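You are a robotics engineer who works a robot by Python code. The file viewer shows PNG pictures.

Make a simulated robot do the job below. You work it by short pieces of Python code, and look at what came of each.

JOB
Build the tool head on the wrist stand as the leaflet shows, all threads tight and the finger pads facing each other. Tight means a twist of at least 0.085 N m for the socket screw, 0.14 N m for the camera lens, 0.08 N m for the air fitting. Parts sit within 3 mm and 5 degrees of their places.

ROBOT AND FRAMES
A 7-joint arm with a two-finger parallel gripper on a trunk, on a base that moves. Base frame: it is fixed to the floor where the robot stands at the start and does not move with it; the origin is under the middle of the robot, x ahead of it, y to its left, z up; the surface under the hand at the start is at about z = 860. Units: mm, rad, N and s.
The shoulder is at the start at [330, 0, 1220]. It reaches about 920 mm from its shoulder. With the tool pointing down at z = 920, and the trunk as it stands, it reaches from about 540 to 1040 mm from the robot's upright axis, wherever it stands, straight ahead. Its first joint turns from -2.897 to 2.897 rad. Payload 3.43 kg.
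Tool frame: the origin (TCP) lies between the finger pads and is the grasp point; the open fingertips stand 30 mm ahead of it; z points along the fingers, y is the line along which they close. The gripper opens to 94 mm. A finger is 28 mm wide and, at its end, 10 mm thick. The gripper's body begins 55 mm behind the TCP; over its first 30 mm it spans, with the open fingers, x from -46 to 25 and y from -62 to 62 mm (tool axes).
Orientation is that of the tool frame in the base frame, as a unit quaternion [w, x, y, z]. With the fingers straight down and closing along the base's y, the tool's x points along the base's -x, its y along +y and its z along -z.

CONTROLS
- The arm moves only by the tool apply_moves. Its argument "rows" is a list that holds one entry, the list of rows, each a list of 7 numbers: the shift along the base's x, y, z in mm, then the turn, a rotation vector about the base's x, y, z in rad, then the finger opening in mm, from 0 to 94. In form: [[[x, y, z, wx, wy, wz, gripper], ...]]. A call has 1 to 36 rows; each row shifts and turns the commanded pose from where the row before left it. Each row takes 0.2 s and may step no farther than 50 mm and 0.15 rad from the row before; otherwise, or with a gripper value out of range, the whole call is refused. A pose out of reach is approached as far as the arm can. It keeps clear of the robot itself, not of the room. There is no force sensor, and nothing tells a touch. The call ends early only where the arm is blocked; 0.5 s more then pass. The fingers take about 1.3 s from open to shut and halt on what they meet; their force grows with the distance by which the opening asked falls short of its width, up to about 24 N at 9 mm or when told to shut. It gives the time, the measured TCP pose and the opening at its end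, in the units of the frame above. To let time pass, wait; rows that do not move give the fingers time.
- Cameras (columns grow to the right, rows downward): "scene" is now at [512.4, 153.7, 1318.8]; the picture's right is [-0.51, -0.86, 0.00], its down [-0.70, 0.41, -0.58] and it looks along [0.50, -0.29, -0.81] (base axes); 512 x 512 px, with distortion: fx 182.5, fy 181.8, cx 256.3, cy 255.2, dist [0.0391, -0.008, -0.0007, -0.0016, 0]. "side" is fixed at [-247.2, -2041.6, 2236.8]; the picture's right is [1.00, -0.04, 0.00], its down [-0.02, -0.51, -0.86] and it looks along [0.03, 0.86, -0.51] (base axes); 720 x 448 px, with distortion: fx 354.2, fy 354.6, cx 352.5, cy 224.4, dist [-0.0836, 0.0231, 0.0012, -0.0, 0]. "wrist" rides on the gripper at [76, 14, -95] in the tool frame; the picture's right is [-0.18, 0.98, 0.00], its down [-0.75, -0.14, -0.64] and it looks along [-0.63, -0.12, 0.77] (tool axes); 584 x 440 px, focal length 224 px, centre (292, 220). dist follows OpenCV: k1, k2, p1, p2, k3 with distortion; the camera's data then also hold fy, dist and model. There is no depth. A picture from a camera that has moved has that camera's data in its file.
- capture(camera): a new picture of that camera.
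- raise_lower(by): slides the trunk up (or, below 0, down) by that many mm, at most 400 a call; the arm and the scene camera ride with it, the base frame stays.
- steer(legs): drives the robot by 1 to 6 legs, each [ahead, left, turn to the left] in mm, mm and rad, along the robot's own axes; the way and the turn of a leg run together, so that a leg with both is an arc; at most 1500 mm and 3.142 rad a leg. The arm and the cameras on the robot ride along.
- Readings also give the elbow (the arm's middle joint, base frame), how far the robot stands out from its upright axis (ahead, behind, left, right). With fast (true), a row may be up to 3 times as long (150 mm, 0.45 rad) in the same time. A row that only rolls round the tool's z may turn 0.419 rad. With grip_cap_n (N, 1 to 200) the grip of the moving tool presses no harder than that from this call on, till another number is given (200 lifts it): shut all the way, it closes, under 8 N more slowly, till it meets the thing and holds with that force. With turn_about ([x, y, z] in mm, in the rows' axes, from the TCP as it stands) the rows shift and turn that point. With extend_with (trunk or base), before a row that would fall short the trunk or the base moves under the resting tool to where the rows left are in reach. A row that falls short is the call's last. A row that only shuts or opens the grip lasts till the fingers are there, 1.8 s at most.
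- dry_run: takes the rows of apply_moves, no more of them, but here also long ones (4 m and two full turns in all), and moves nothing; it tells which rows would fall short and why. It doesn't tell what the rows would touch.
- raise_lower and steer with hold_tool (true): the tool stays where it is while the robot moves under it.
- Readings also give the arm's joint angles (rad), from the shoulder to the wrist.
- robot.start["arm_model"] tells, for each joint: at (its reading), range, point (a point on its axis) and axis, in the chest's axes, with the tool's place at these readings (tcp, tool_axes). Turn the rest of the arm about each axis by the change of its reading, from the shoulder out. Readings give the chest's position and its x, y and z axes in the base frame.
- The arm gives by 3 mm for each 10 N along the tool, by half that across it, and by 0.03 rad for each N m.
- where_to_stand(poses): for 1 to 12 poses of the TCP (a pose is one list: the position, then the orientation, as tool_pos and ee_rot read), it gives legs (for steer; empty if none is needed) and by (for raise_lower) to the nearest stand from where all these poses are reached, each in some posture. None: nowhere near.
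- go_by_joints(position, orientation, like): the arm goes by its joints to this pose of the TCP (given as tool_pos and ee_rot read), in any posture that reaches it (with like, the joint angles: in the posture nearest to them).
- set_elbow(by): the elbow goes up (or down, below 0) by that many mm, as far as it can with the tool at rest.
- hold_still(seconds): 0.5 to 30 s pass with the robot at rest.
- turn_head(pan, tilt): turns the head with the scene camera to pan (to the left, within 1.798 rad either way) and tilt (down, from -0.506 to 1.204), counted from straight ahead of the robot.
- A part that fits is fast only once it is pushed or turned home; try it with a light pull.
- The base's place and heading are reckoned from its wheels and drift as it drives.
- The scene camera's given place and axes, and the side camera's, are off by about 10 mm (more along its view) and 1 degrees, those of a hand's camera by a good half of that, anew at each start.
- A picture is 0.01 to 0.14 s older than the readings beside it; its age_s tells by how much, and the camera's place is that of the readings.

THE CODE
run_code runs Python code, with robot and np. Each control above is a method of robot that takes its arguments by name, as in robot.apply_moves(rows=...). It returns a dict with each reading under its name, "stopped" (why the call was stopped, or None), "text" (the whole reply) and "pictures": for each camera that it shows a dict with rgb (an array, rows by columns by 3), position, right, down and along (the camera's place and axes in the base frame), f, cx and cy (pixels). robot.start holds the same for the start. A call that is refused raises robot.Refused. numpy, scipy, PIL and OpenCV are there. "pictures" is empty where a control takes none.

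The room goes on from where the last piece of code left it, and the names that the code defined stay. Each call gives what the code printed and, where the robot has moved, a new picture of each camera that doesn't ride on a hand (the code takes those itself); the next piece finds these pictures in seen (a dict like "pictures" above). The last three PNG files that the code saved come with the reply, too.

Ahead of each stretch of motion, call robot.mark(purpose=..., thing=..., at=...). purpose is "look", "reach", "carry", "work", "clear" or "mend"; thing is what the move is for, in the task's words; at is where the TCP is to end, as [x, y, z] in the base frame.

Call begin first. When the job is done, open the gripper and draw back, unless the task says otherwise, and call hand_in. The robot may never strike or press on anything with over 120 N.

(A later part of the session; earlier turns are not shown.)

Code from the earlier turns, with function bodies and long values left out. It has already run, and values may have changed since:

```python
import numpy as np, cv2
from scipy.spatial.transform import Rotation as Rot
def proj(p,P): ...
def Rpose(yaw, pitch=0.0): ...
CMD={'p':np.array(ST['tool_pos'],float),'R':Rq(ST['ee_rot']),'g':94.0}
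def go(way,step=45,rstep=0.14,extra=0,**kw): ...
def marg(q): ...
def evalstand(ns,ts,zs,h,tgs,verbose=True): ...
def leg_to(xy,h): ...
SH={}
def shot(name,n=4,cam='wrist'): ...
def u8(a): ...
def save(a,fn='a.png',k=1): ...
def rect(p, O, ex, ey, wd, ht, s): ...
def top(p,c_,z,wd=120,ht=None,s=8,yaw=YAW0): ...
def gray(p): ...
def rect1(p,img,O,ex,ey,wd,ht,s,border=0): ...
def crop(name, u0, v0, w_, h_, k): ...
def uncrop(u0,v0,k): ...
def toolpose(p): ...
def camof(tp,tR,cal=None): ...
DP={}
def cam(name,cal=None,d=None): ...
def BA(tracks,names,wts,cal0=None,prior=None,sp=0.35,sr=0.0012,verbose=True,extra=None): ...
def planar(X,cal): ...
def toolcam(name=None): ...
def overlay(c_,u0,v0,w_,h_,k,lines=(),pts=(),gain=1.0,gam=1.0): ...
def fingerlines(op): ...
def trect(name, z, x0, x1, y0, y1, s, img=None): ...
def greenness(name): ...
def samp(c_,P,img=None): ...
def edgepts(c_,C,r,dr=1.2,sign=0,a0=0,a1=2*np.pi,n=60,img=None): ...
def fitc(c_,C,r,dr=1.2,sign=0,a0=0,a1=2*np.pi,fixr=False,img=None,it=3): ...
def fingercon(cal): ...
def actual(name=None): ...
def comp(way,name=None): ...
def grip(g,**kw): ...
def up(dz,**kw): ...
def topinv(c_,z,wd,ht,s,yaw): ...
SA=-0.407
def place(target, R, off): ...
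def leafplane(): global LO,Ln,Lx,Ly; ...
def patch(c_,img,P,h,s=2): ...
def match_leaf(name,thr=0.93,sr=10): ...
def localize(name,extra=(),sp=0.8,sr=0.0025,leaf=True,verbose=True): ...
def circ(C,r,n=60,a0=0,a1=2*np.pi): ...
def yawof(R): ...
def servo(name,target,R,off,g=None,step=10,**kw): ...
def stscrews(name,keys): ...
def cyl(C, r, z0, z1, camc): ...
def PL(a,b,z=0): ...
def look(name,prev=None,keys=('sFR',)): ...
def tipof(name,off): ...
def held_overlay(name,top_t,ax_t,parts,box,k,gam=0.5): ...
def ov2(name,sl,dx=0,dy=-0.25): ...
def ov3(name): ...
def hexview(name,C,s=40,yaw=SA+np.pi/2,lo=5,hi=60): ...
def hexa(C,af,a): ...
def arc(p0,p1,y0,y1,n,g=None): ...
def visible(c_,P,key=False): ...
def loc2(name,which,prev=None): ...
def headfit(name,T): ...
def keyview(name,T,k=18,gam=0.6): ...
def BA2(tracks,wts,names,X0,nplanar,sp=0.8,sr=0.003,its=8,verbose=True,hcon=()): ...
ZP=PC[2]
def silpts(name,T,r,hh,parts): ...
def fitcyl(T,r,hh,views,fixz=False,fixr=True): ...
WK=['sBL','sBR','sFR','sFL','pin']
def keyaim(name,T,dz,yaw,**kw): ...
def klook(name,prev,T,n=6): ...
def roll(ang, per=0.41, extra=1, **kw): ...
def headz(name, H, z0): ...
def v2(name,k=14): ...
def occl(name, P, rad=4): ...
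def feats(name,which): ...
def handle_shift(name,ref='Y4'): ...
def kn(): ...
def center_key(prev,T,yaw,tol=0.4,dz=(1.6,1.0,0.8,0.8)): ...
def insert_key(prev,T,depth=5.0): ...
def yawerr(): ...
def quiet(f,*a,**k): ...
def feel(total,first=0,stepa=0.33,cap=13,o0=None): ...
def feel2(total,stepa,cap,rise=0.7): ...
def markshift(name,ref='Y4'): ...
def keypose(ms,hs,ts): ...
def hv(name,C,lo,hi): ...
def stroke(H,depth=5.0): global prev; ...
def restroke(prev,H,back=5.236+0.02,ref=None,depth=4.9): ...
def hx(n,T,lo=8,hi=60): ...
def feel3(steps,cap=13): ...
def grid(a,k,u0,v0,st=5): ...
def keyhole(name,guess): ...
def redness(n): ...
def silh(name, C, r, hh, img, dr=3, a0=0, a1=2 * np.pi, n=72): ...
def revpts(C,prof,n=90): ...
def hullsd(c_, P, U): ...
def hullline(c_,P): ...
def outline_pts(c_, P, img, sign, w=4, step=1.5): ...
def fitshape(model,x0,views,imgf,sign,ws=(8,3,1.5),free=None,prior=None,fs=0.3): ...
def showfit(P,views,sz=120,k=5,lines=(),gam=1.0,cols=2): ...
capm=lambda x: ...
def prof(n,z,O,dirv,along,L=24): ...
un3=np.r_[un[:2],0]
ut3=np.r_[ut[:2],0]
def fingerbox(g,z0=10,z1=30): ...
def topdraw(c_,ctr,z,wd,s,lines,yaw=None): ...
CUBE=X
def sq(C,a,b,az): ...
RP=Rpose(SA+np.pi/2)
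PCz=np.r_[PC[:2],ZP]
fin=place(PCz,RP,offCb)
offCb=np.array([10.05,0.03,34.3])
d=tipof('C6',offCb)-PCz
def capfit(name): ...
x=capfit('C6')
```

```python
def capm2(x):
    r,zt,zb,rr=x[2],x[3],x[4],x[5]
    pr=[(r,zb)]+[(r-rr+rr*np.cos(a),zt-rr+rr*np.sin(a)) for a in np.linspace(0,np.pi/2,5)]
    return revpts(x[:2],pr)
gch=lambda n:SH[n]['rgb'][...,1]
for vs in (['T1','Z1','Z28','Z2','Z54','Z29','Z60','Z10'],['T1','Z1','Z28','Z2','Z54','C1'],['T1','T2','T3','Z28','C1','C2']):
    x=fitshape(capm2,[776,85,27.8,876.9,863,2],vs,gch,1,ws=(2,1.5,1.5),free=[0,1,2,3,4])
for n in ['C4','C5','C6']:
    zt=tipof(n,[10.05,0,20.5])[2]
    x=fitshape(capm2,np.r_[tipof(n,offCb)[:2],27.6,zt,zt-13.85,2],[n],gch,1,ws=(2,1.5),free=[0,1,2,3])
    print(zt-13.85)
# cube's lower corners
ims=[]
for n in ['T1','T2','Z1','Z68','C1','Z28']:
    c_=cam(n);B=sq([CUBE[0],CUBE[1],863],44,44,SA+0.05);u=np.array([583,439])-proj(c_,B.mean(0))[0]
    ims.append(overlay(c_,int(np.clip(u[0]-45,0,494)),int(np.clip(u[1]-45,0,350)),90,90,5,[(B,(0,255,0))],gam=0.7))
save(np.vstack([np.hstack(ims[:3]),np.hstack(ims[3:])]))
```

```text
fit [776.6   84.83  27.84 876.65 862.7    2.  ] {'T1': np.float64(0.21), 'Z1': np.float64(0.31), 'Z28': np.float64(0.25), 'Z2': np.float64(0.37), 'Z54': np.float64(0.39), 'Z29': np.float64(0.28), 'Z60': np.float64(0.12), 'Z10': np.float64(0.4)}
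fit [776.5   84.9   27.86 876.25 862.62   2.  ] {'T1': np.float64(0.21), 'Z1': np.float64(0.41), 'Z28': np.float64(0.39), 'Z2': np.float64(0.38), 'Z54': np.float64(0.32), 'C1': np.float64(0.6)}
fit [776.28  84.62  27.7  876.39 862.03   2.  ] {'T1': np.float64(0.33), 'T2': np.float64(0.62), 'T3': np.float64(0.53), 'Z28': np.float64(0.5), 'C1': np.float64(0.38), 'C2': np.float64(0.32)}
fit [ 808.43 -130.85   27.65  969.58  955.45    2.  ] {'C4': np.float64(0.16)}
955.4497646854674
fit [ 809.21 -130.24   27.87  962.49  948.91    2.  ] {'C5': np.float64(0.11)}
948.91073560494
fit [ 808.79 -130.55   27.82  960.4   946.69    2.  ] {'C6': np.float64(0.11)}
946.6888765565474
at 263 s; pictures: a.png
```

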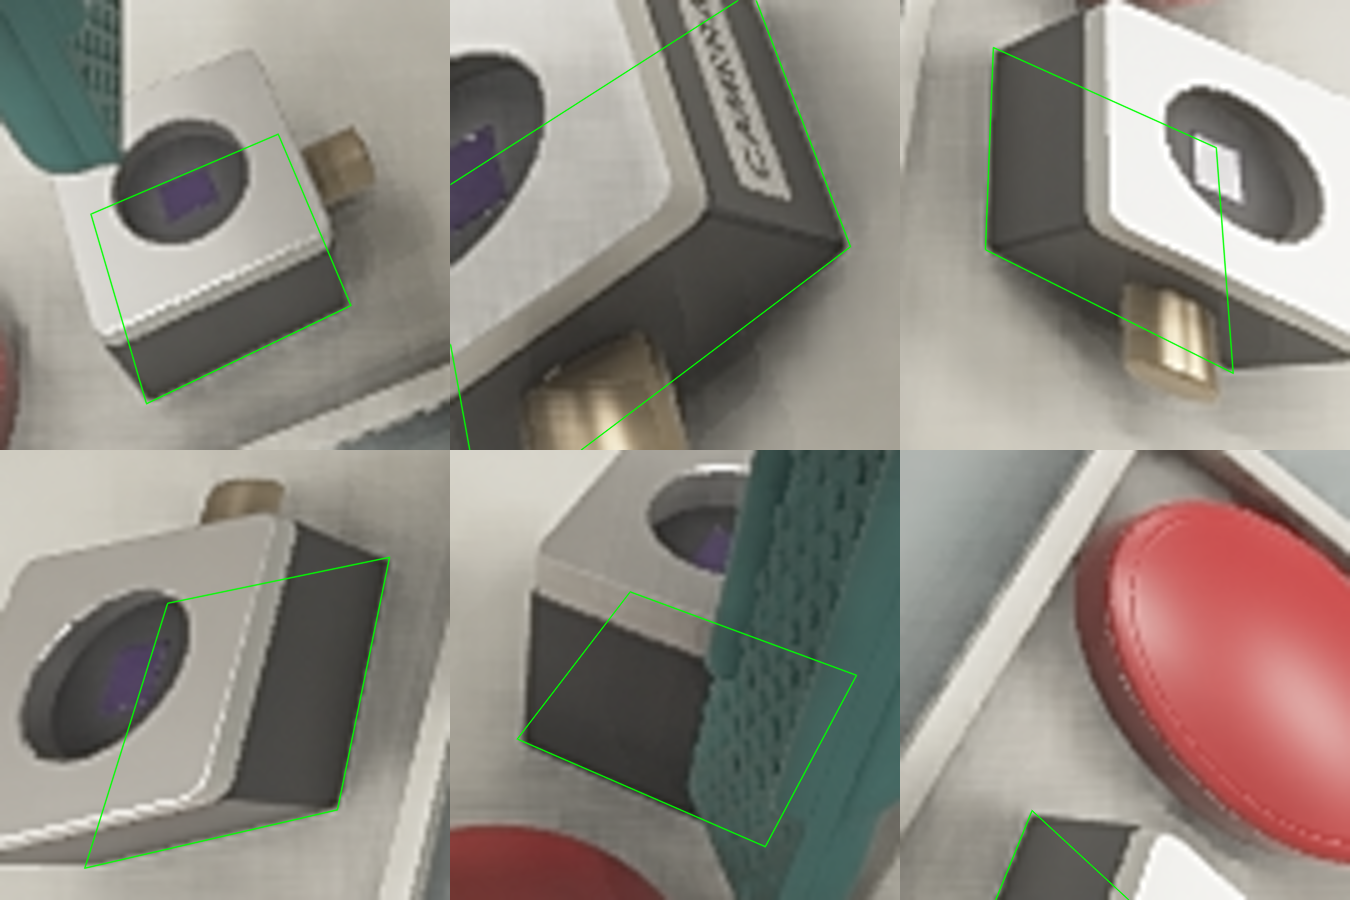

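```python
go([(CMD['p']+0.5*ut3+[0,0,-2.5],None,None)],extra=3,step=1.3)
shot('C7',6);loc2('C7',WK,'C6');d=tipof('C7',offCb)-PCz;print(d)
x=capfit('C7')
save(showfit(capm(x),['C7'],sz=120,k=8,cols=1,lines=[(circ(PCz,27.8),(0,200,255))]))
```

```text
t 263.7 tcp [ 812.  -121.1  981. ] err [-0.66 -2.89  6.74] rerr(mrad) [-1.1   1.67 -6.1 ] open 54.4 q [-1.6  -0.92  1.27  2.1   0.87 -1.67 -0.23] stopped None
['sFR'] C7 n 34 d [-0.19 -0.17  0.07 -1.68 -0.29  0.7 ] sd [0.15 0.13 0.23] med 0.05 extra [0.03]
[-0.41 -0.56  2.19]
fit [ 808.72 -130.65   27.6   960.47  946.62] {'C7': np.float64(0.1)}
cap in tool [10.02  0.04 27.5 ]
at 264 s; pictures: scene, side, a.png
```

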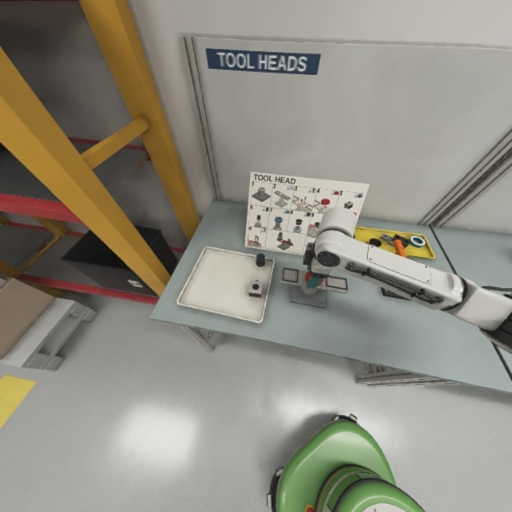

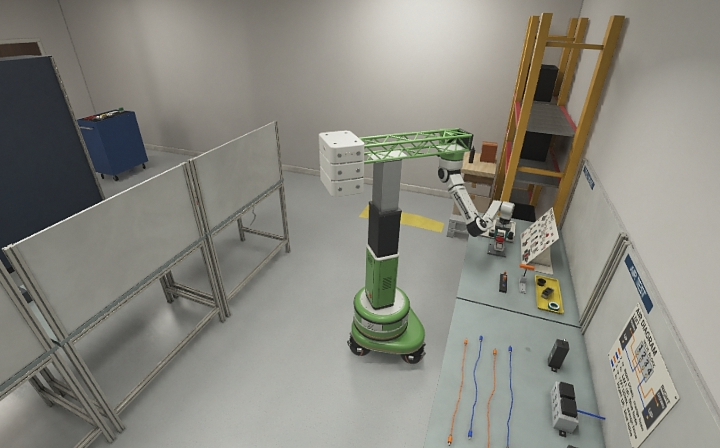

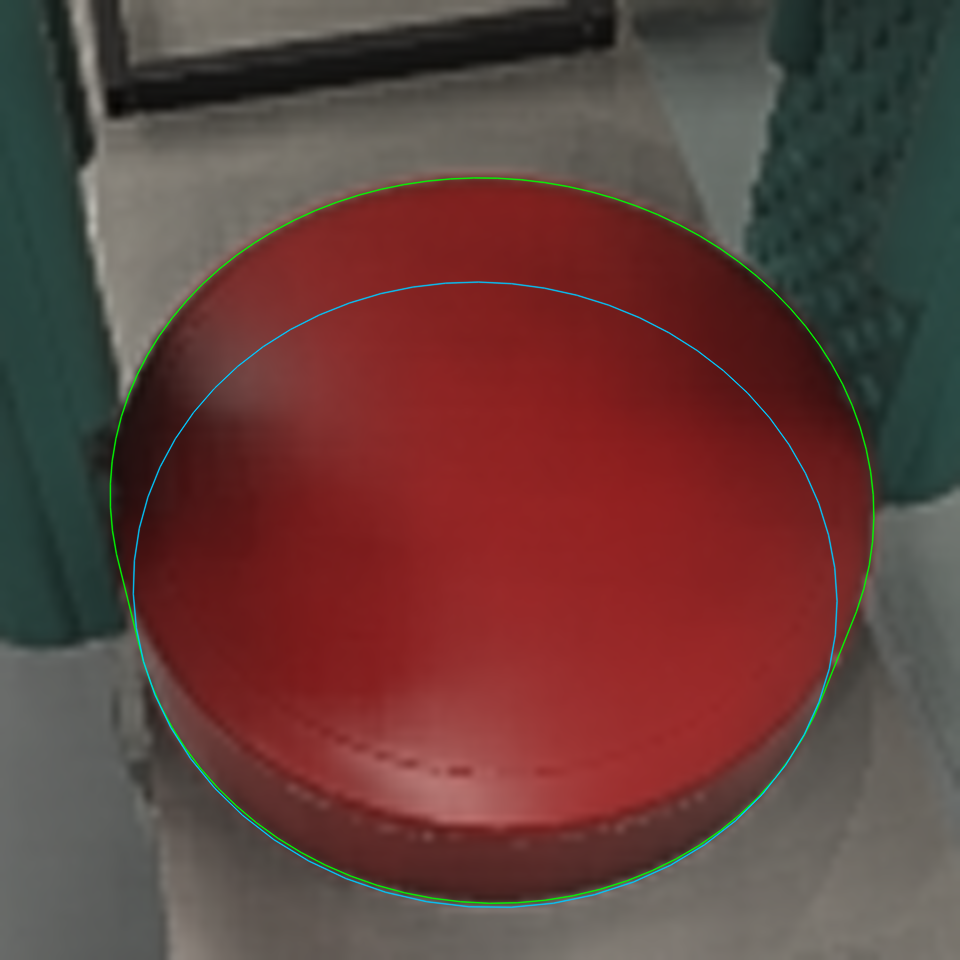

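```python
best=[]
Pp=PL(-16,-16,ZP)
for n in SH:
    if n in DP and 'q' in SH[n] and n[0] in 'PABZS' and n not in('P1','P2','P3','S1'):
        c_=cam(n);v=c_['position']-Pp
        best.append((np.linalg.norm(v),n,round(np.arctan2(v[1],v[0]),2),round(np.hypot(v[0],v[1])/v[2],2)))
best.sort();print([(b[1],int(b[0]),b[2],b[3]) for b in best[:40]])
rows_=[]
for n in ['P4','A3','B3','B7','B4','Z68']:
    r_=[]
    for a_,b_ in [(-16,-16),(-16,16),(16,-16),(16,16)]:
        Pp=PL(a_,b_,ZP);c_=cam(n);u=np.array([583,439])-proj(c_,Pp)[0]
        r_.append(overlay(c_,int(u[0]-8),int(u[1]-9),16,16,14,[(circ(Pp,2.0),(0,255,0)),(circ(Pp+[0,0,3],2.0),(255,0,0))]))
    rows_.append(np.vstack(r_))
save(np.hstack(rows_))
```

```text
[('Z28', 741, np.float64(0.51), np.float64(-0.13)), ('Z46', 752, np.float64(-1.53), np.float64(-0.09)), ('Z69', 753, np.float64(2.52), np.float64(-0.11)), ('Z54', 754, np.float64(0.43), np.float64(-0.12)), ('Z29', 754, np.float64(-0.01), np.float64(-0.11)), ('Z47', 756, np.float64(-1.53), np.float64(-0.09)), ('Z33', 756, np.float64(0.02), np.float64(-0.11)), ('Z7', 756, np.float64(2.31), np.float64(-0.07)), ('Z34', 756, np.float64(0.03), np.float64(-0.11)), ('Z32', 756, np.float64(0.02), np.float64(-0.11)), ('Z35', 756, np.float64(0.02), np.float64(-0.11)), ('Z48', 756, np.float64(-1.54), np.float64(-0.09)), ('Z64', 757, np.float64(-2.2), np.float64(-0.09)), ('Z60', 757, np.float64(0.12), np.float64(-0.11)), ('Z1', 757, np.float64(0.04), np.float64(-0.16)), ('Z49', 757, np.float64(-1.54), np.float64(-0.09)), ('Z6', 757, np.float64(-1.72), np.float64(-0.09)), ('Z38', 757, np.float64(0.05), np.float64(-0.11)), ('Z42', 757, np.float64(0.04), np.float64(-0.11)), ('Z44', 757, np.float64(-1.52), np.float64(-0.09)), ('Z40', 757, np.float64(0.05), np.float64(-0.11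)), ('Z45', 757, np.float64(-1.55), np.float64(-0.09)), ('Z41', 757, np.float64(0.04), np.float64(-0.11)), ('Z39', 758, np.float64(0.05), np.float64(-0.11)), ('Z51', 758, np.float64(-2.39), np.float64(-0.09)), ('Z50', 758, np.float64(-1.53), np.float64(-0.09)), ('Z55', 758, np.float64(0.43), np.float64(-0.12)), ('Z43', 758, np.float64(0.03), np.float64(-0.11)), ('Z65', 758, np.float64(-2.2), np.float64(-0.09)), ('Z56', 759, np.float64(0.45), np.float64(-0.12)), ('Z30', 759, np.float64(0.0), np.float64(-0.11)), ('Z61', 759, np.float64(0.14), np.float64(-0.11)), ('Z57', 759, np.float64(0.44), np.float64(-0.12)), ('Z52', 760, np.float64(0.99), np.float64(-0.13)), ('Z36', 760, np.float64(0.03), np.float64(-0.11)), ('Z58', 760, np.float64(0.44), np.float64(-0.12)), ('Z53', 760, np.float64(0.98), np.float64(-0.13)), ('Z10', 760, np.float64(-0.11), np.float64(-0.16)), ('Z2', 761, np.float64(0.29), np.float64(-0.16)), ('Z31', 761, np.float64(0.93), np.float64(-0.13))]
Traceback (most recent call last):
  File "code141", line 13, in <module>
    r_.append(overlay(c_,int(u[0]-8),int(u[1]-9),16,16,14,[(circ(Pp,2.0),(0,255,0)),(circ(Pp+[0,0,3],2.0),(255,0,0))]))
              ~~~~~~~^^^^^^^^^^^^^^^^^^^^^^^^^^^^^^^^^^^^^^^^^^^^^^^^^^^^^^^^^^^^^^^^^^^^^^^^^^^^^^^^^^^^^^^^^^^^^^^^^
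  File "code30", line 11, in overlay
    im=cv2.resize(im,None,fx=k,fy=k,interpolation=cv2.INTER_CUBIC);im=u8(255*(np.clip(im,0,255)/255)**gam*gain).copy()
cv2.error: OpenCV(4.12.0) /io/opencv/modules/imgproc/src/resize.cpp:4208: error: (-215:Assertion failed) !ssize.empty() in function 'resize'
at 264 s; pictures: none, as the robot has not moved
```

```python
rows_=[]
for n in ['P4','A3','B3','B7','B4','Z68']:
    r_=[]
    for a_,b_ in [(-16,-16),(-16,16),(16,-16),(16,16)]:
        Pp=PL(a_,b_,0);c_=cam(n);u=np.array([583,439])-proj(c_,Pp)[0]
        r_.append(overlay(c_,int(u[0]-8),int(u[1]-9),16,16,14,[(circ(Pp,2.0),(0,255,0)),(circ(Pp+[0,0,3],2.0),(255,0,0))]))
    rows_.append(np.vstack(r_))
save(np.hstack(rows_))
save(crop('L1',300,220,130,90,9),'b.png')
```

```text
at 264 s; pictures: a.png, b.png
```

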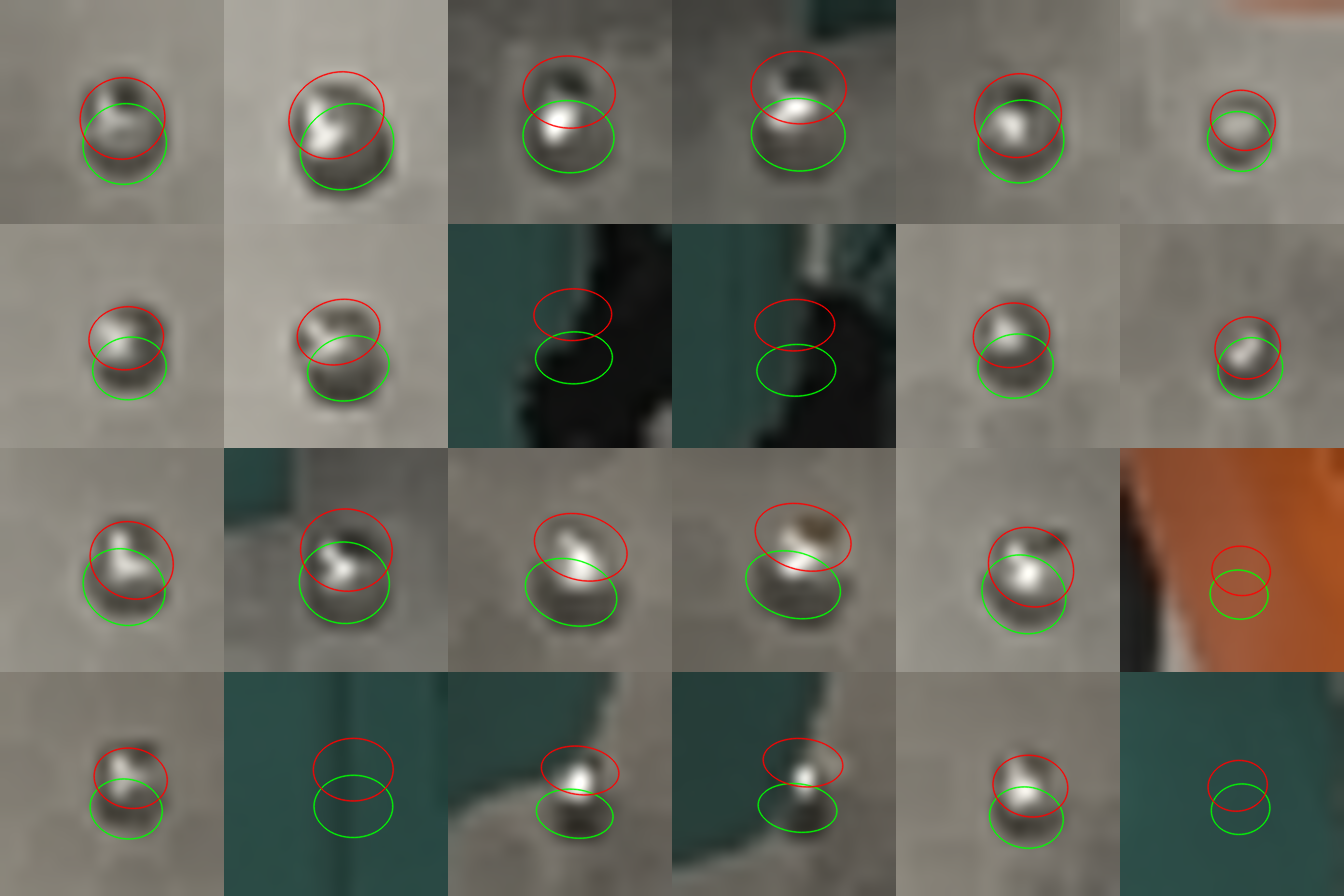

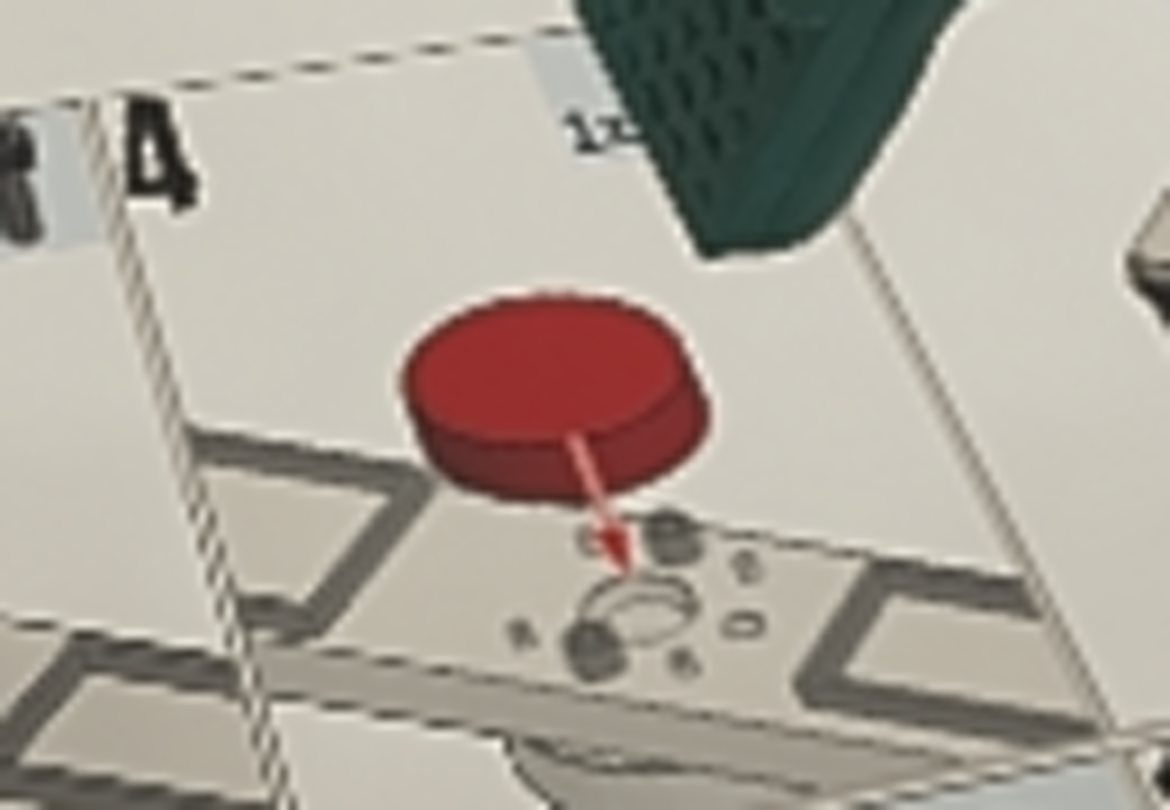

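```python
go([(np.r_[CMD['p'][:2],983.4],None,None)],extra=2,step=5)
shot('C8',6);loc2('C8',WK,'C7');d=tipof('C8',offCb)-PCz;print(d)
x=capfit('C8')
```

```text
t 264.6 tcp [ 811.9 -121.1  981. ] err [-0.76 -2.89 -2.4 ] rerr(mrad) [ 1.67  1.1  -6.1 ] open 54.4 q [-1.6  -0.93  1.27  2.11  0.87 -1.67 -0.23] stopped None
['sFR'] C8 n 34 d [-0.19 -0.26  0.15 -1.62 -0.23  0.96] sd [0.15 0.13 0.23] med 0.05 extra [0.01]
[-0.42 -0.61  2.26]
fit [ 808.7  -130.7    27.6   960.53  946.68] {'C8': np.float64(0.11)}
cap in tool [10.03  0.05 27.5 ]
at 265 s; pictures: scene, side
```

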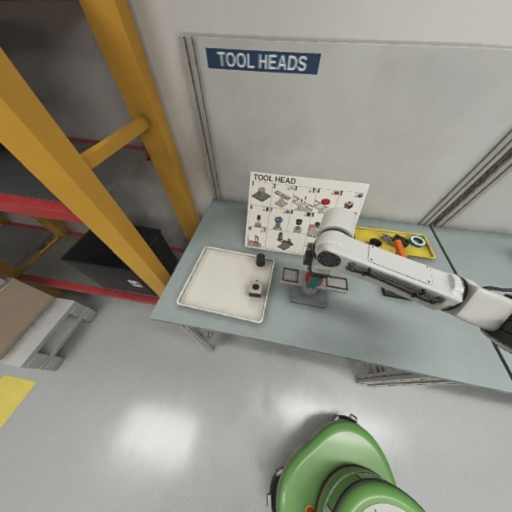

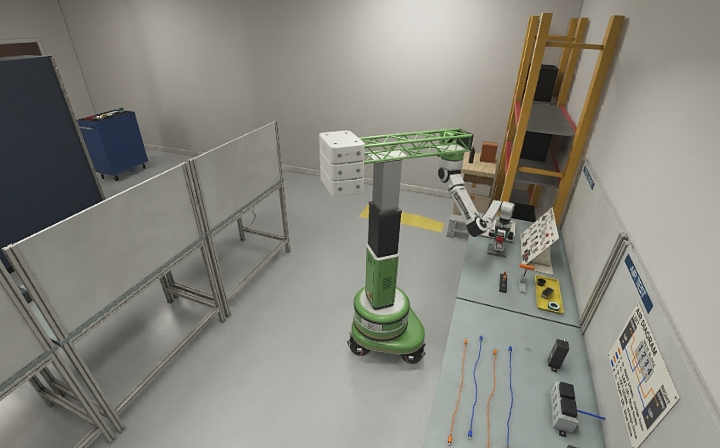

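```python
go([(np.r_[CMD['p'][:2],984.9],None,None)],extra=2,step=5)
shot('C9',6);loc2('C9',WK,'C8');d=tipof('C9',offCb)-PCz;print(d)
x=capfit('C9')
save(np.hstack([crop('C3',245,200,120,115,5),crop('C9',245,200,120,115,5)]))
```

```text
t 265.3 tcp [ 813.  -119.7  986.1] err [ 0.34 -1.49  1.2 ] rerr(mrad) [ 5.01  3.3  -6.1 ] open 54.4 q [-1.6  -0.93  1.28  2.11  0.88 -1.68 -0.22] stopped None
['sFR'] C9 n 34 d [ 0.04 -0.64  0.02  0.29 -1.05  1.3 ] sd [0.15 0.13 0.23] med 0.06 extra [0.02]
[0.03 0.71 6.46]
fit [ 809.16 -129.41   27.6   964.73  950.88] {'C9': np.float64(0.1)}
cap in tool [10.02  0.04 27.5 ]
at 265 s; pictures: scene, side, a.png
```

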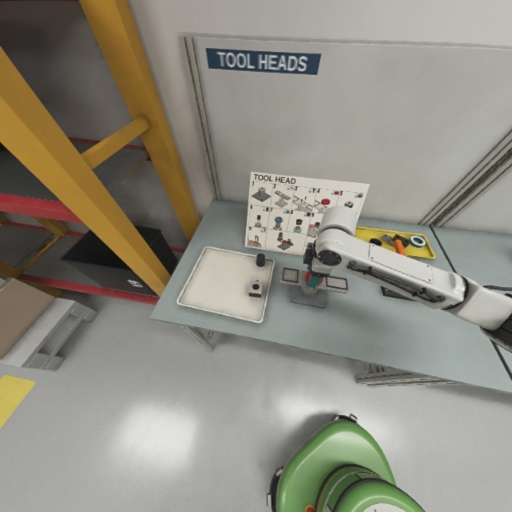

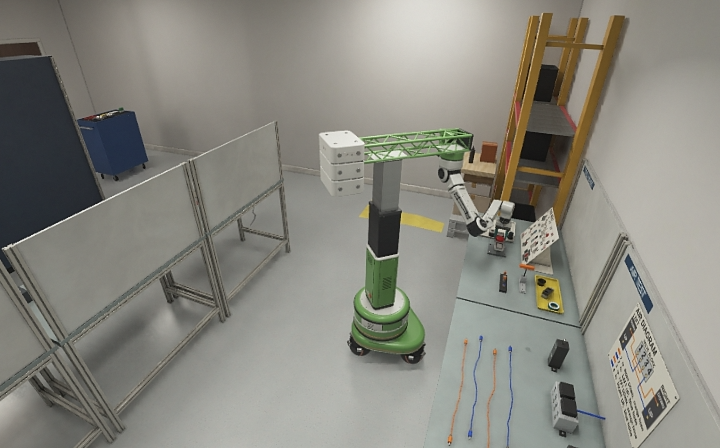

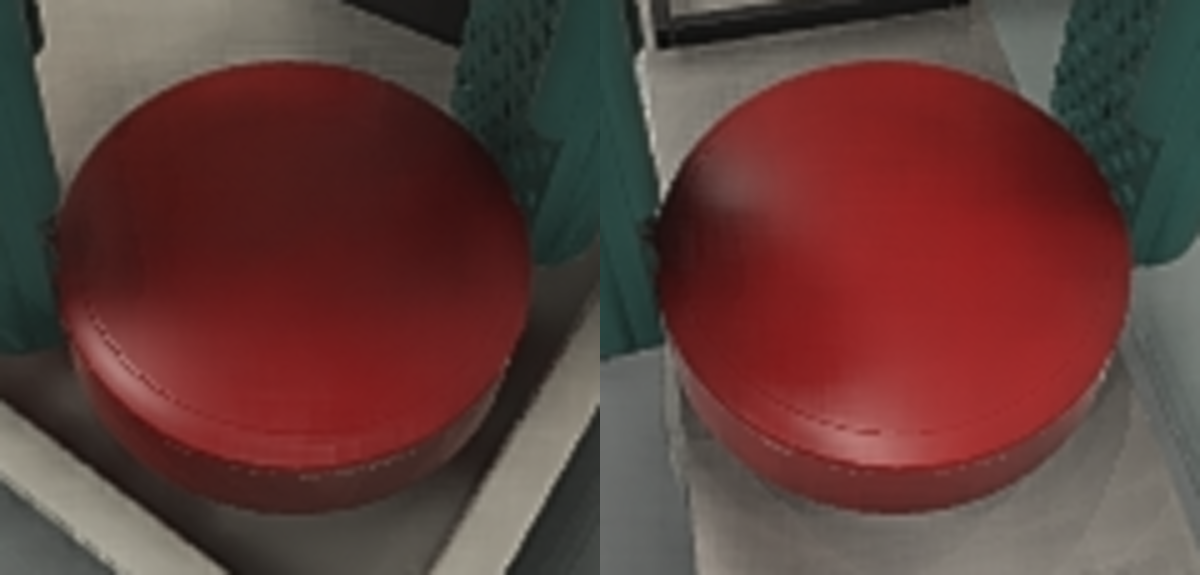

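```python
robot.mark(purpose='work',thing='red cap',at=fin.round(1).tolist())
go([(np.r_[CMD['p'][:2]+[0.1,-0.1],981.0],None,None)],extra=2,step=3)
shot('C10',6);loc2('C10',WK,'C9');d=tipof('C10',offCb)-PCz;print(d,d@un3,d@ut3)
```

```text
t 266.2 tcp [ 812.6 -121.1  980. ] err [-0.16 -2.79 -1.  ] rerr(mrad) [ 5.01  3.3  -6.1 ] open 54.4 q [-1.6  -0.92  1.27  2.1   0.88 -1.67 -0.23] stopped None
['sFR'] C10 n 34 d [ 0.92  0.38  0.91 -0.01 -0.21  0.76] sd [0.15 0.13 0.23] med 0.06 extra [0.03]
[0.06 0.33 2.16] -0.07877511752823481 0.3247595967315881
at 266 s; pictures: scene, side
```

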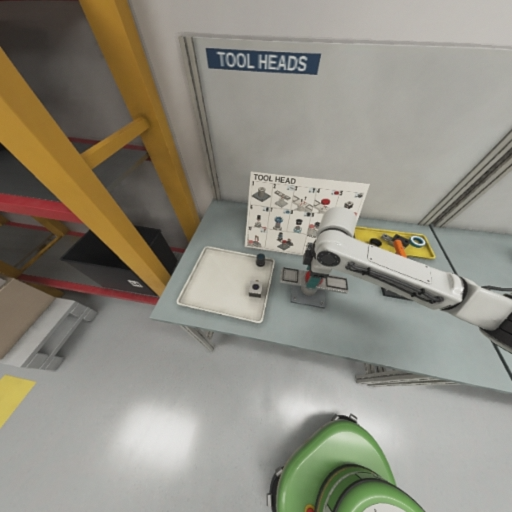

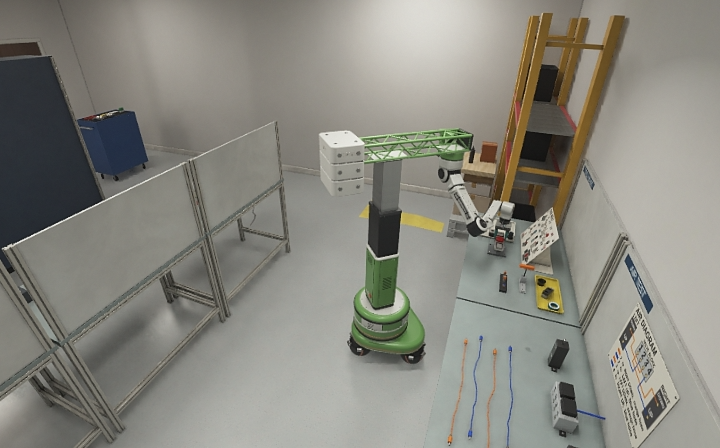

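```python
go([(np.r_[CMD['p'][:2],976.0],None,None)],extra=2,step=2)
shot('C11',6);loc2('C11',WK,'C10');d=tipof('C11',offCb)-PCz;print(d,d@un3,d@ut3)
x=capfit('C11')
save(showfit(capm(x),['C11'],sz=120,k=8,cols=1,lines=[(circ(PCz,27.8),(0,200,255))]))
```

```text
t 267.3 tcp [ 812.5 -121.   979.8] err [-0.26 -2.69  3.8 ] rerr(mrad) [ 0.   0.  -6.1] open 54.4 q [-1.6  -0.92  1.27  2.1   0.87 -1.67 -0.23] stopped None
['sFR'] C11 n 34 d [ 0.38  0.27  0.25  1.14 -0.63  0.29] sd [0.15 0.13 0.23] med 0.05 extra [0.01]
[0.13 0.28 1.95] 0.00556814318239245 0.3037341381888221
fit [ 809.23 -129.82   27.6   960.23  946.38] {'C11': np.float64(0.1)}
cap in tool [10.03  0.04 27.5 ]
at 267 s; pictures: scene, side, a.png
```

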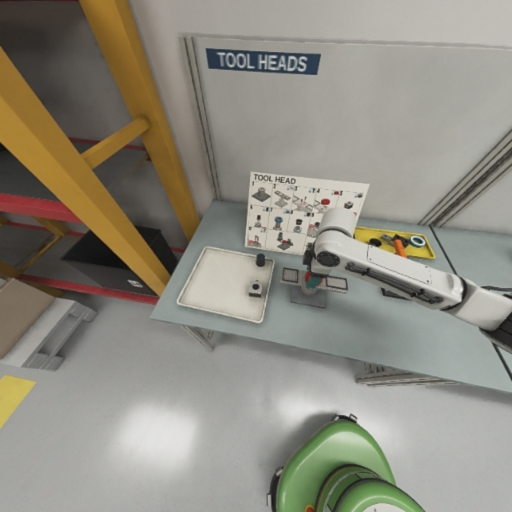

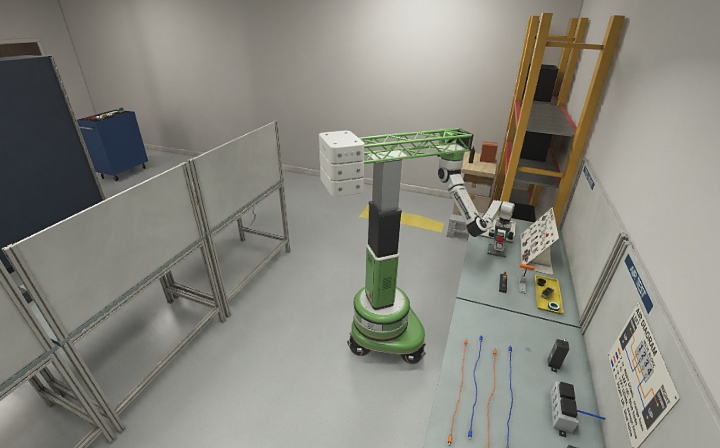

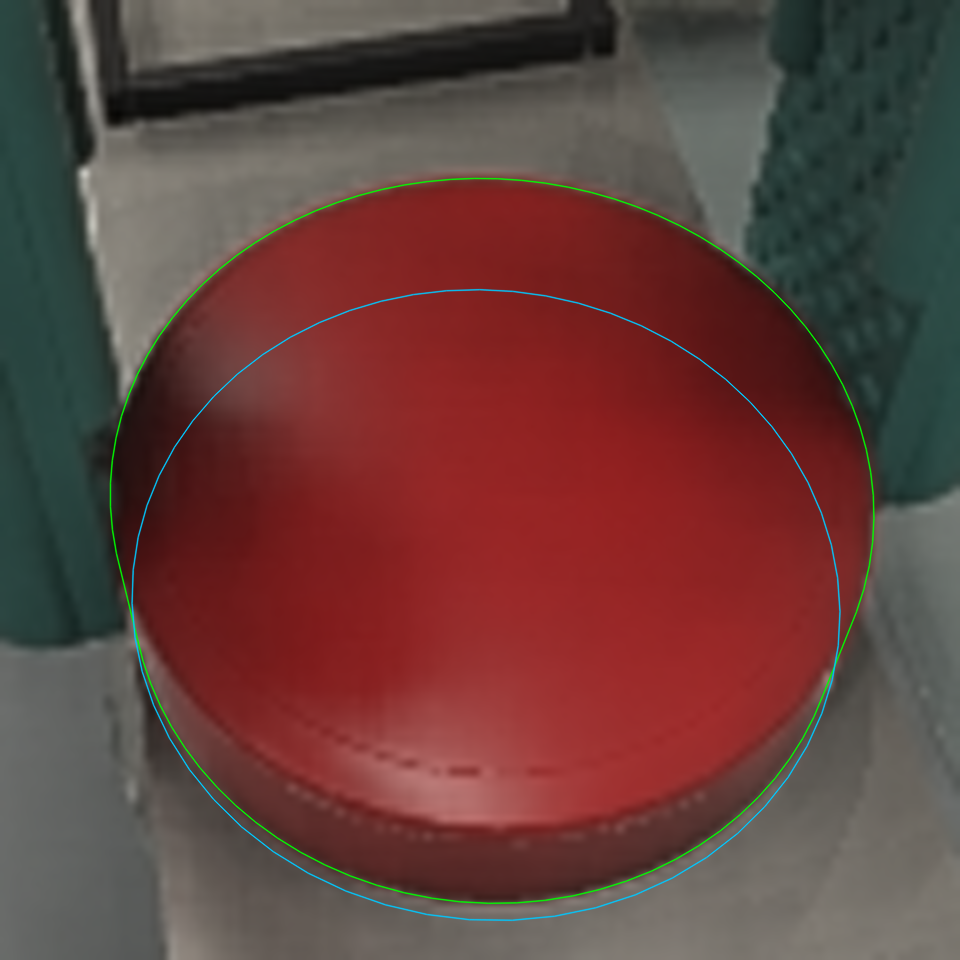

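```python
go([(np.r_[CMD['p'][:2],982.6],None,None)],extra=2,step=5)
shot('C12',6);loc2('C12',WK,'C11');d=tipof('C12',offCb)-PCz;print(d,d@un3,d@ut3,'true z err',cam('C12')['tp'][2]-CMD['p'][2])
```

```text
t 268.3 tcp [ 812.9 -121.2  980.2] err [ 0.14 -2.89 -2.4 ] rerr(mrad) [ 2.24  3.87 -8.87] open 54.4 q [-1.6  -0.93  1.27  2.1   0.88 -1.67 -0.23] stopped None
['sFR'] C12 n 34 d [-0.1   0.11  0.66  1.1  -0.88  0.52] sd [0.15 0.13 0.23] med 0.05 extra [0.02]
[0.18 0.15 2.83] 0.10897373306148714 0.20506663038605377 true z err -0.9683809865429112
at 268 s; pictures: scene, side
```

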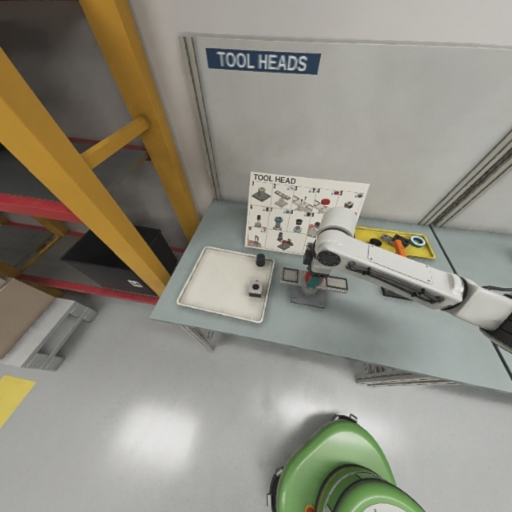

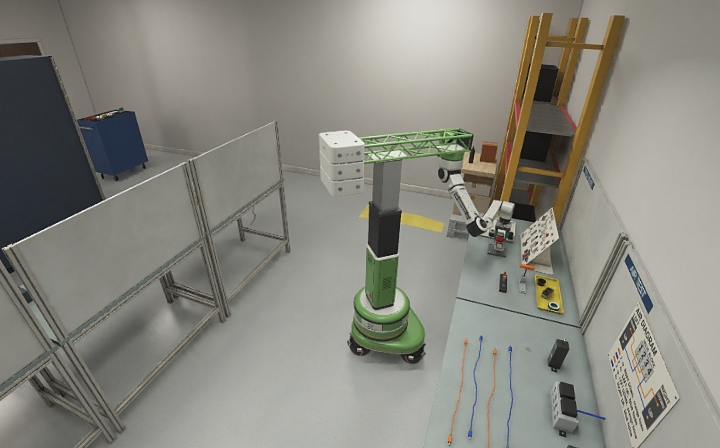

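```python
def imshift(a,b,u0,v0,w_,h_):
    A=SH[a]['rgb'][::-1,::-1].mean(2)[v0:v0+h_,u0:u0+w_].astype(np.float32);B=SH[b]['rgb'][::-1,::-1].mean(2)[v0:v0+h_,u0:u0+w_].astype(np.float32)
    W=np.eye(2,3,dtype=np.float32);cc,W=cv2.findTransformECC(A,B,W,cv2.MOTION_TRANSLATION,(3,100,1e-6),None,1);return W[:,2].round(2)
for a,b in [('C6','C7'),('C7','C8'),('C10','C11'),('C11','C12'),('C7','C11')]:
    print(a,b,'sq',imshift(a,b,255,160,70,48),'long',imshift(a,b,275,325,100,40),'leaf',imshift(a,b,470,220,100,120),'cap',imshift(a,b,275,270,60,30))
for n in ['C5','C6','C7','C8','C9','C10','C11','C12']: print(n,cam(n)['tp'],SH[n]['tp'],(1000*Rot.from_matrix(cam(n)['tR']@RP.T).as_rotvec()).round(1))
```

```text
C6 C7 sq [-0.15 -0.27] long [-0.05  0.03] leaf [-0.46 -0.16] cap [-0.11  0.04]
C7 C8 sq [0.03 0.11] long [ 0.02 -0.01] leaf [0.03 0.16] cap [ 0.04 -0.02]
C10 C11 sq [-0.22 -0.24] long [-0.08 -0.01] leaf [-0.9   0.36] cap [-0.06 -0.03]
C11 C12 sq [-0.12  0.76] long [-0.37  0.2 ] leaf [ 0.24 -0.17] cap [0.07 0.01]
C7 C11 sq [0.08 0.83] long [0.17 2.08] leaf [0.79 1.39] cap [ 0.   -0.01]
C5 [ 813.22 -121.4   983.29] [ 813.7 -121.5  982.6] [ 4.   2.8 -5.1]
C6 [ 812.78 -121.64  981.06] [ 811.9 -121.1  981.1] [ 2.7  1.4 -5.5]
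C7 [ 812.83 -121.46  980.95] [ 812.  -121.1  981. ] [-1.1  1.6 -6.5]
C8 [ 812.8  -121.54  981.03] [ 811.9 -121.1  981. ] [ 0.1  1.1 -6.1]
C9 [ 813.27 -120.4   985.27] [ 813.  -119.7  986.1] [ 5.4  2.1 -5.4]
C10 [ 813.32 -120.71  980.95] [ 812.6 -121.1  980. ] [ 3.3  2.6 -5.5]
C11 [ 813.26 -120.66  980.73] [ 812.5 -121.   979.8] [ 0.2 -1.  -5.6]
C12 [ 813.45 -120.93  981.63] [ 812.9 -121.2  980.2] [ 4.3  2.9 -5.8]
at 268 s; pictures: none, as the robot has not moved
```

```python
robot.mark(purpose='work',thing='red cap',at=fin.round(1).tolist())
go([(np.array([812.3,-119.0,982.0]),None,None),(np.array([812.3,-119.0,974.2]),None,None)],extra=3,step=2.7)
shot('C13',6);loc2('C13',WK,'C12');d=tipof('C13',offCb)-PCz;print(d,d@un3,d@ut3,'true z err',cam('C13')['tp'][2]-CMD['p'][2])
for a,b in [('C7','C13'),('C11','C13')]:
    print(a,b,'sq',imshift(a,b,255,160,70,48),'long',imshift(a,b,275,325,100,40),'leaf',imshift(a,b,470,220,100,120),'cap',imshift(a,b,275,270,60,30))
```

```text
t 269.8 tcp [ 812.1 -121.   981.4] err [-0.2 -2.   7.2] rerr(mrad) [ 0.   0.  -6.1] open 54.4 q [-1.6  -0.92  1.27  2.1   0.87 -1.67 -0.23] stopped None
['sFR'] C13 n 34 d [-0.19 -0.71 -0.02 -0.65  0.73  1.19] sd [0.15 0.13 0.23] med 0.04 extra [0.04]
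[-0.43 -0.67  2.17] -0.13062952111121912 -0.7898482212891674 true z err 6.755632322564907
C7 C13 sq [-0.06  0.1 ] long [-0.11 -0.16] leaf [0.06 0.21] cap [ 0.03 -0.03]
C11 C13 sq [-0.12 -0.75] long [-0.25 -2.25] leaf [-0.73 -1.24] cap [ 0.03 -0.03]
at 270 s; pictures: scene, side
```

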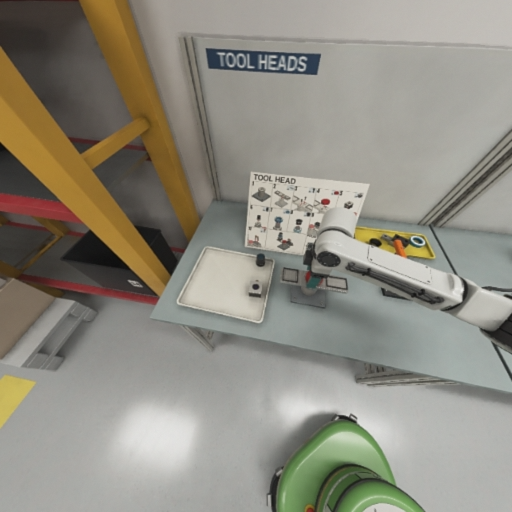

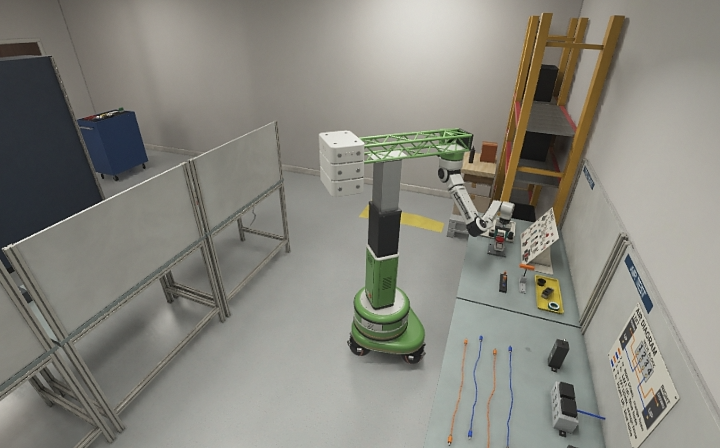

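```python
go([(np.array([812.3,-119.0,982.9]),None,None)],extra=2,step=5)
shot('C14',6);loc2('C14',WK,'C13');d=tipof('C14',offCb)-PCz;print(d,'true z err',cam('C14')['tp'][2]-CMD['p'][2])
for a,b in [('C13','C14')]:
    print(a,b,'sq',imshift(a,b,255,160,70,48),'long',imshift(a,b,275,325,100,40),'leaf',imshift(a,b,470,220,100,120),'cap',imshift(a,b,275,270,60,30))
```

```text
t 270.7 tcp [ 813.5 -122.1  982.9] err [ 1.2 -3.1  0. ] rerr(mrad) [ 5.01  3.3  -6.1 ] open 54.4 q [-1.6  -0.93  1.27  2.11  0.88 -1.68 -0.23] stopped None
['sFR'] C14 n 34 d [-0.62  0.69 -0.3   0.31  1.02 -0.32] sd [0.15 0.13 0.23] med 0.05 extra [0.02]
[-0.1  -0.77  4.  ] true z err -0.09422518422468329
C13 C14 sq [-0.29  1.76] long [-0.95  1.11] leaf [-0.78  0.77] cap [0.07 0.01]
at 271 s; pictures: scene, side
```

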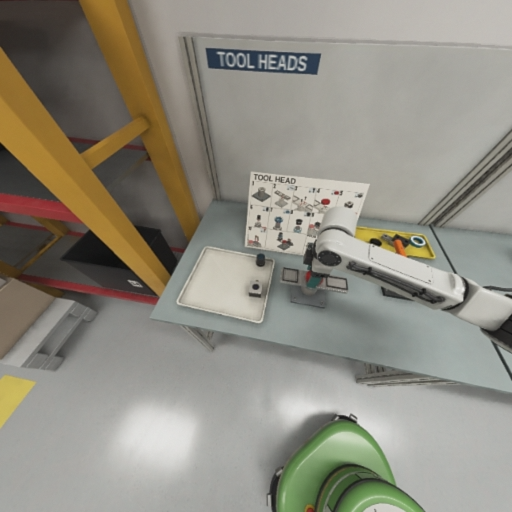

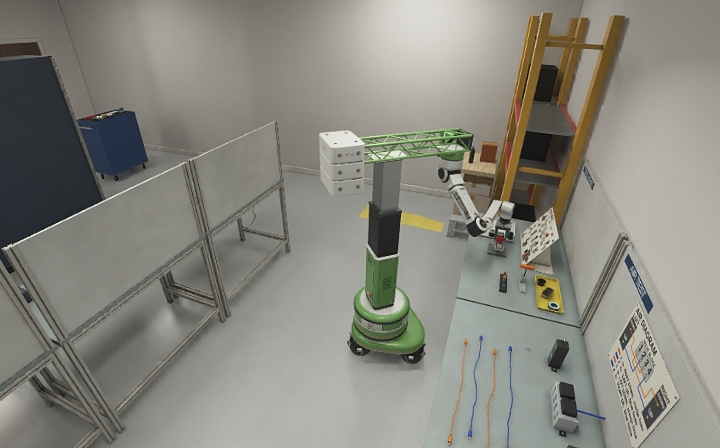

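```python
robot.mark(purpose='work',thing='red cap',at=fin.round(1).tolist())
go([(np.array([812.2,-118.9,974.6]),None,None)],extra=3,step=2.8)
shot('C15',6);loc2('C15',WK,'C14');d=tipof('C15',offCb)-PCz;print(d,'true z err',cam('C15')['tp'][2]-CMD['p'][2])
for a,b in [('C13','C15'),('C7','C15')]:
    print(a,b,'sq',imshift(a,b,255,160,70,48),'long',imshift(a,b,275,325,100,40),'leaf',imshift(a,b,470,220,100,120),'cap',imshift(a,b,275,270,60,30))
```

```text
t 272.0 tcp [ 812.1 -121.1  980.8] err [-0.1 -2.2  6.2] rerr(mrad) [ 1.67  1.1  -6.1 ] open 54.4 q [-1.6  -0.92  1.27  2.1   0.87 -1.67 -0.23] stopped None
['sFR'] C15 n 34 d [-0.01 -0.24  0.05  0.47  0.84  1.02] sd [0.15 0.13 0.23] med 0.04 extra [0.04]
[-0.57 -0.57  2.02] true z err 6.207281636975836
C13 C15 sq [ 0.22 -0.02] long [ 0.25 -0.09] leaf [0.34 0.08] cap [ 0.06 -0.  ]
C7 C15 sq [0.17 0.07] long [ 0.16 -0.22] leaf [0.35 0.26] cap [ 0.06 -0.04]
at 272 s; pictures: scene, side
```

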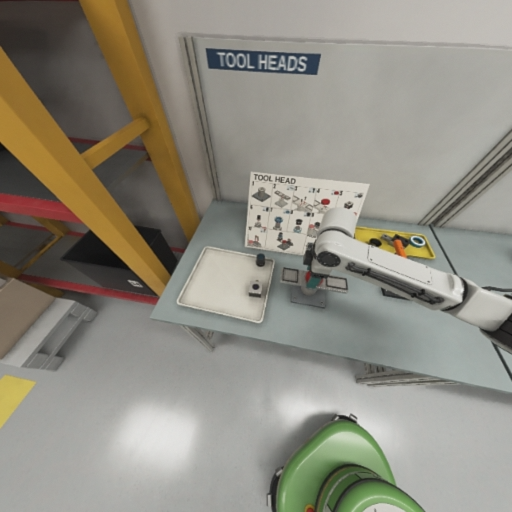

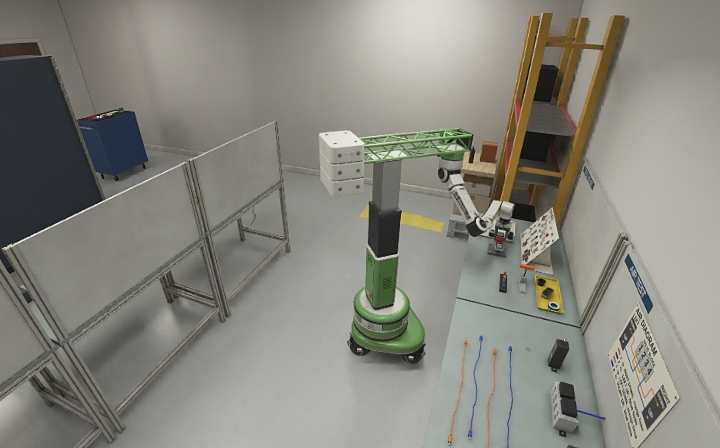

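```python
robot.mark(purpose='clear',thing='red cap',at=[815,-110,1015])
go([(np.array([812.1,-118.9,979.8]),None,None)],step=6)
grip(72)
shot('C16',6);loc2('C16',WK,'C15')
go([(np.array([812.1,-118.9,1003]),None,72),(np.array([818,-105,1016]),Rpose(0.3),72)],extra=2)
shot('C17',6);loc2('C17',WK)
x=fitshape(capm2,[809,-130,27.85,958.5,945,2],['C16','C17'],gch,1,ws=(4,2,1.5),free=[0,1,2,3,4])
save(showfit(capm2(x),['C16','C17'],sz=120,k=6,lines=[(circ(PCz,27.85),(0,200,255))]))
save(SH['C17']['rgb'][::-1,::-1],'b.png',2)
```

```text
t 272.6 tcp [ 812.1 -121.1  980.9] err [ 0.  -2.2  1.1] rerr(mrad) [ 1.67  1.1  -6.1 ] open 54.4 q [-1.59 -0.92  1.27  2.11  0.87 -1.67 -0.23] stopped None
t 273.6 tcp [ 811.6 -120.2  978.9] err [-0.5 -1.3 -0.9] rerr(mrad) [ 2.24  3.87 -6.1 ] open 71.2 q [-1.59 -0.92  1.26  2.1   0.87 -1.67 -0.23] stopped None
['sFR'] C16 n 28 d [ 0.96 -0.83  0.38  0.62 -1.52 -0.25] sd [0.15 0.13 0.24] med 0.04 extra [0.02]
t 275.7 tcp [ 818.3 -106.7 1013.9] err [ 0.3 -1.7 -2.1] rerr(mrad) [ 3.96  0.6  -6.87] open 71.2 q [-1.64 -0.85  1.4   2.15  0.88 -1.82  0.63] stopped None
['sFR', 'sFL'] C17 n 33 d [ 0.29 -0.12  0.72  0.39  1.24 -0.35] sd [0.16 0.12 0.22] med 0.07 extra [0.06 0.09]
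fit [ 809.2  -129.99   28.03  959.33  945.24    2.  ] {'C16': np.float64(0.11), 'C17': np.float64(0.1)}
at 276 s; pictures: scene, side, a.png, b.png
```

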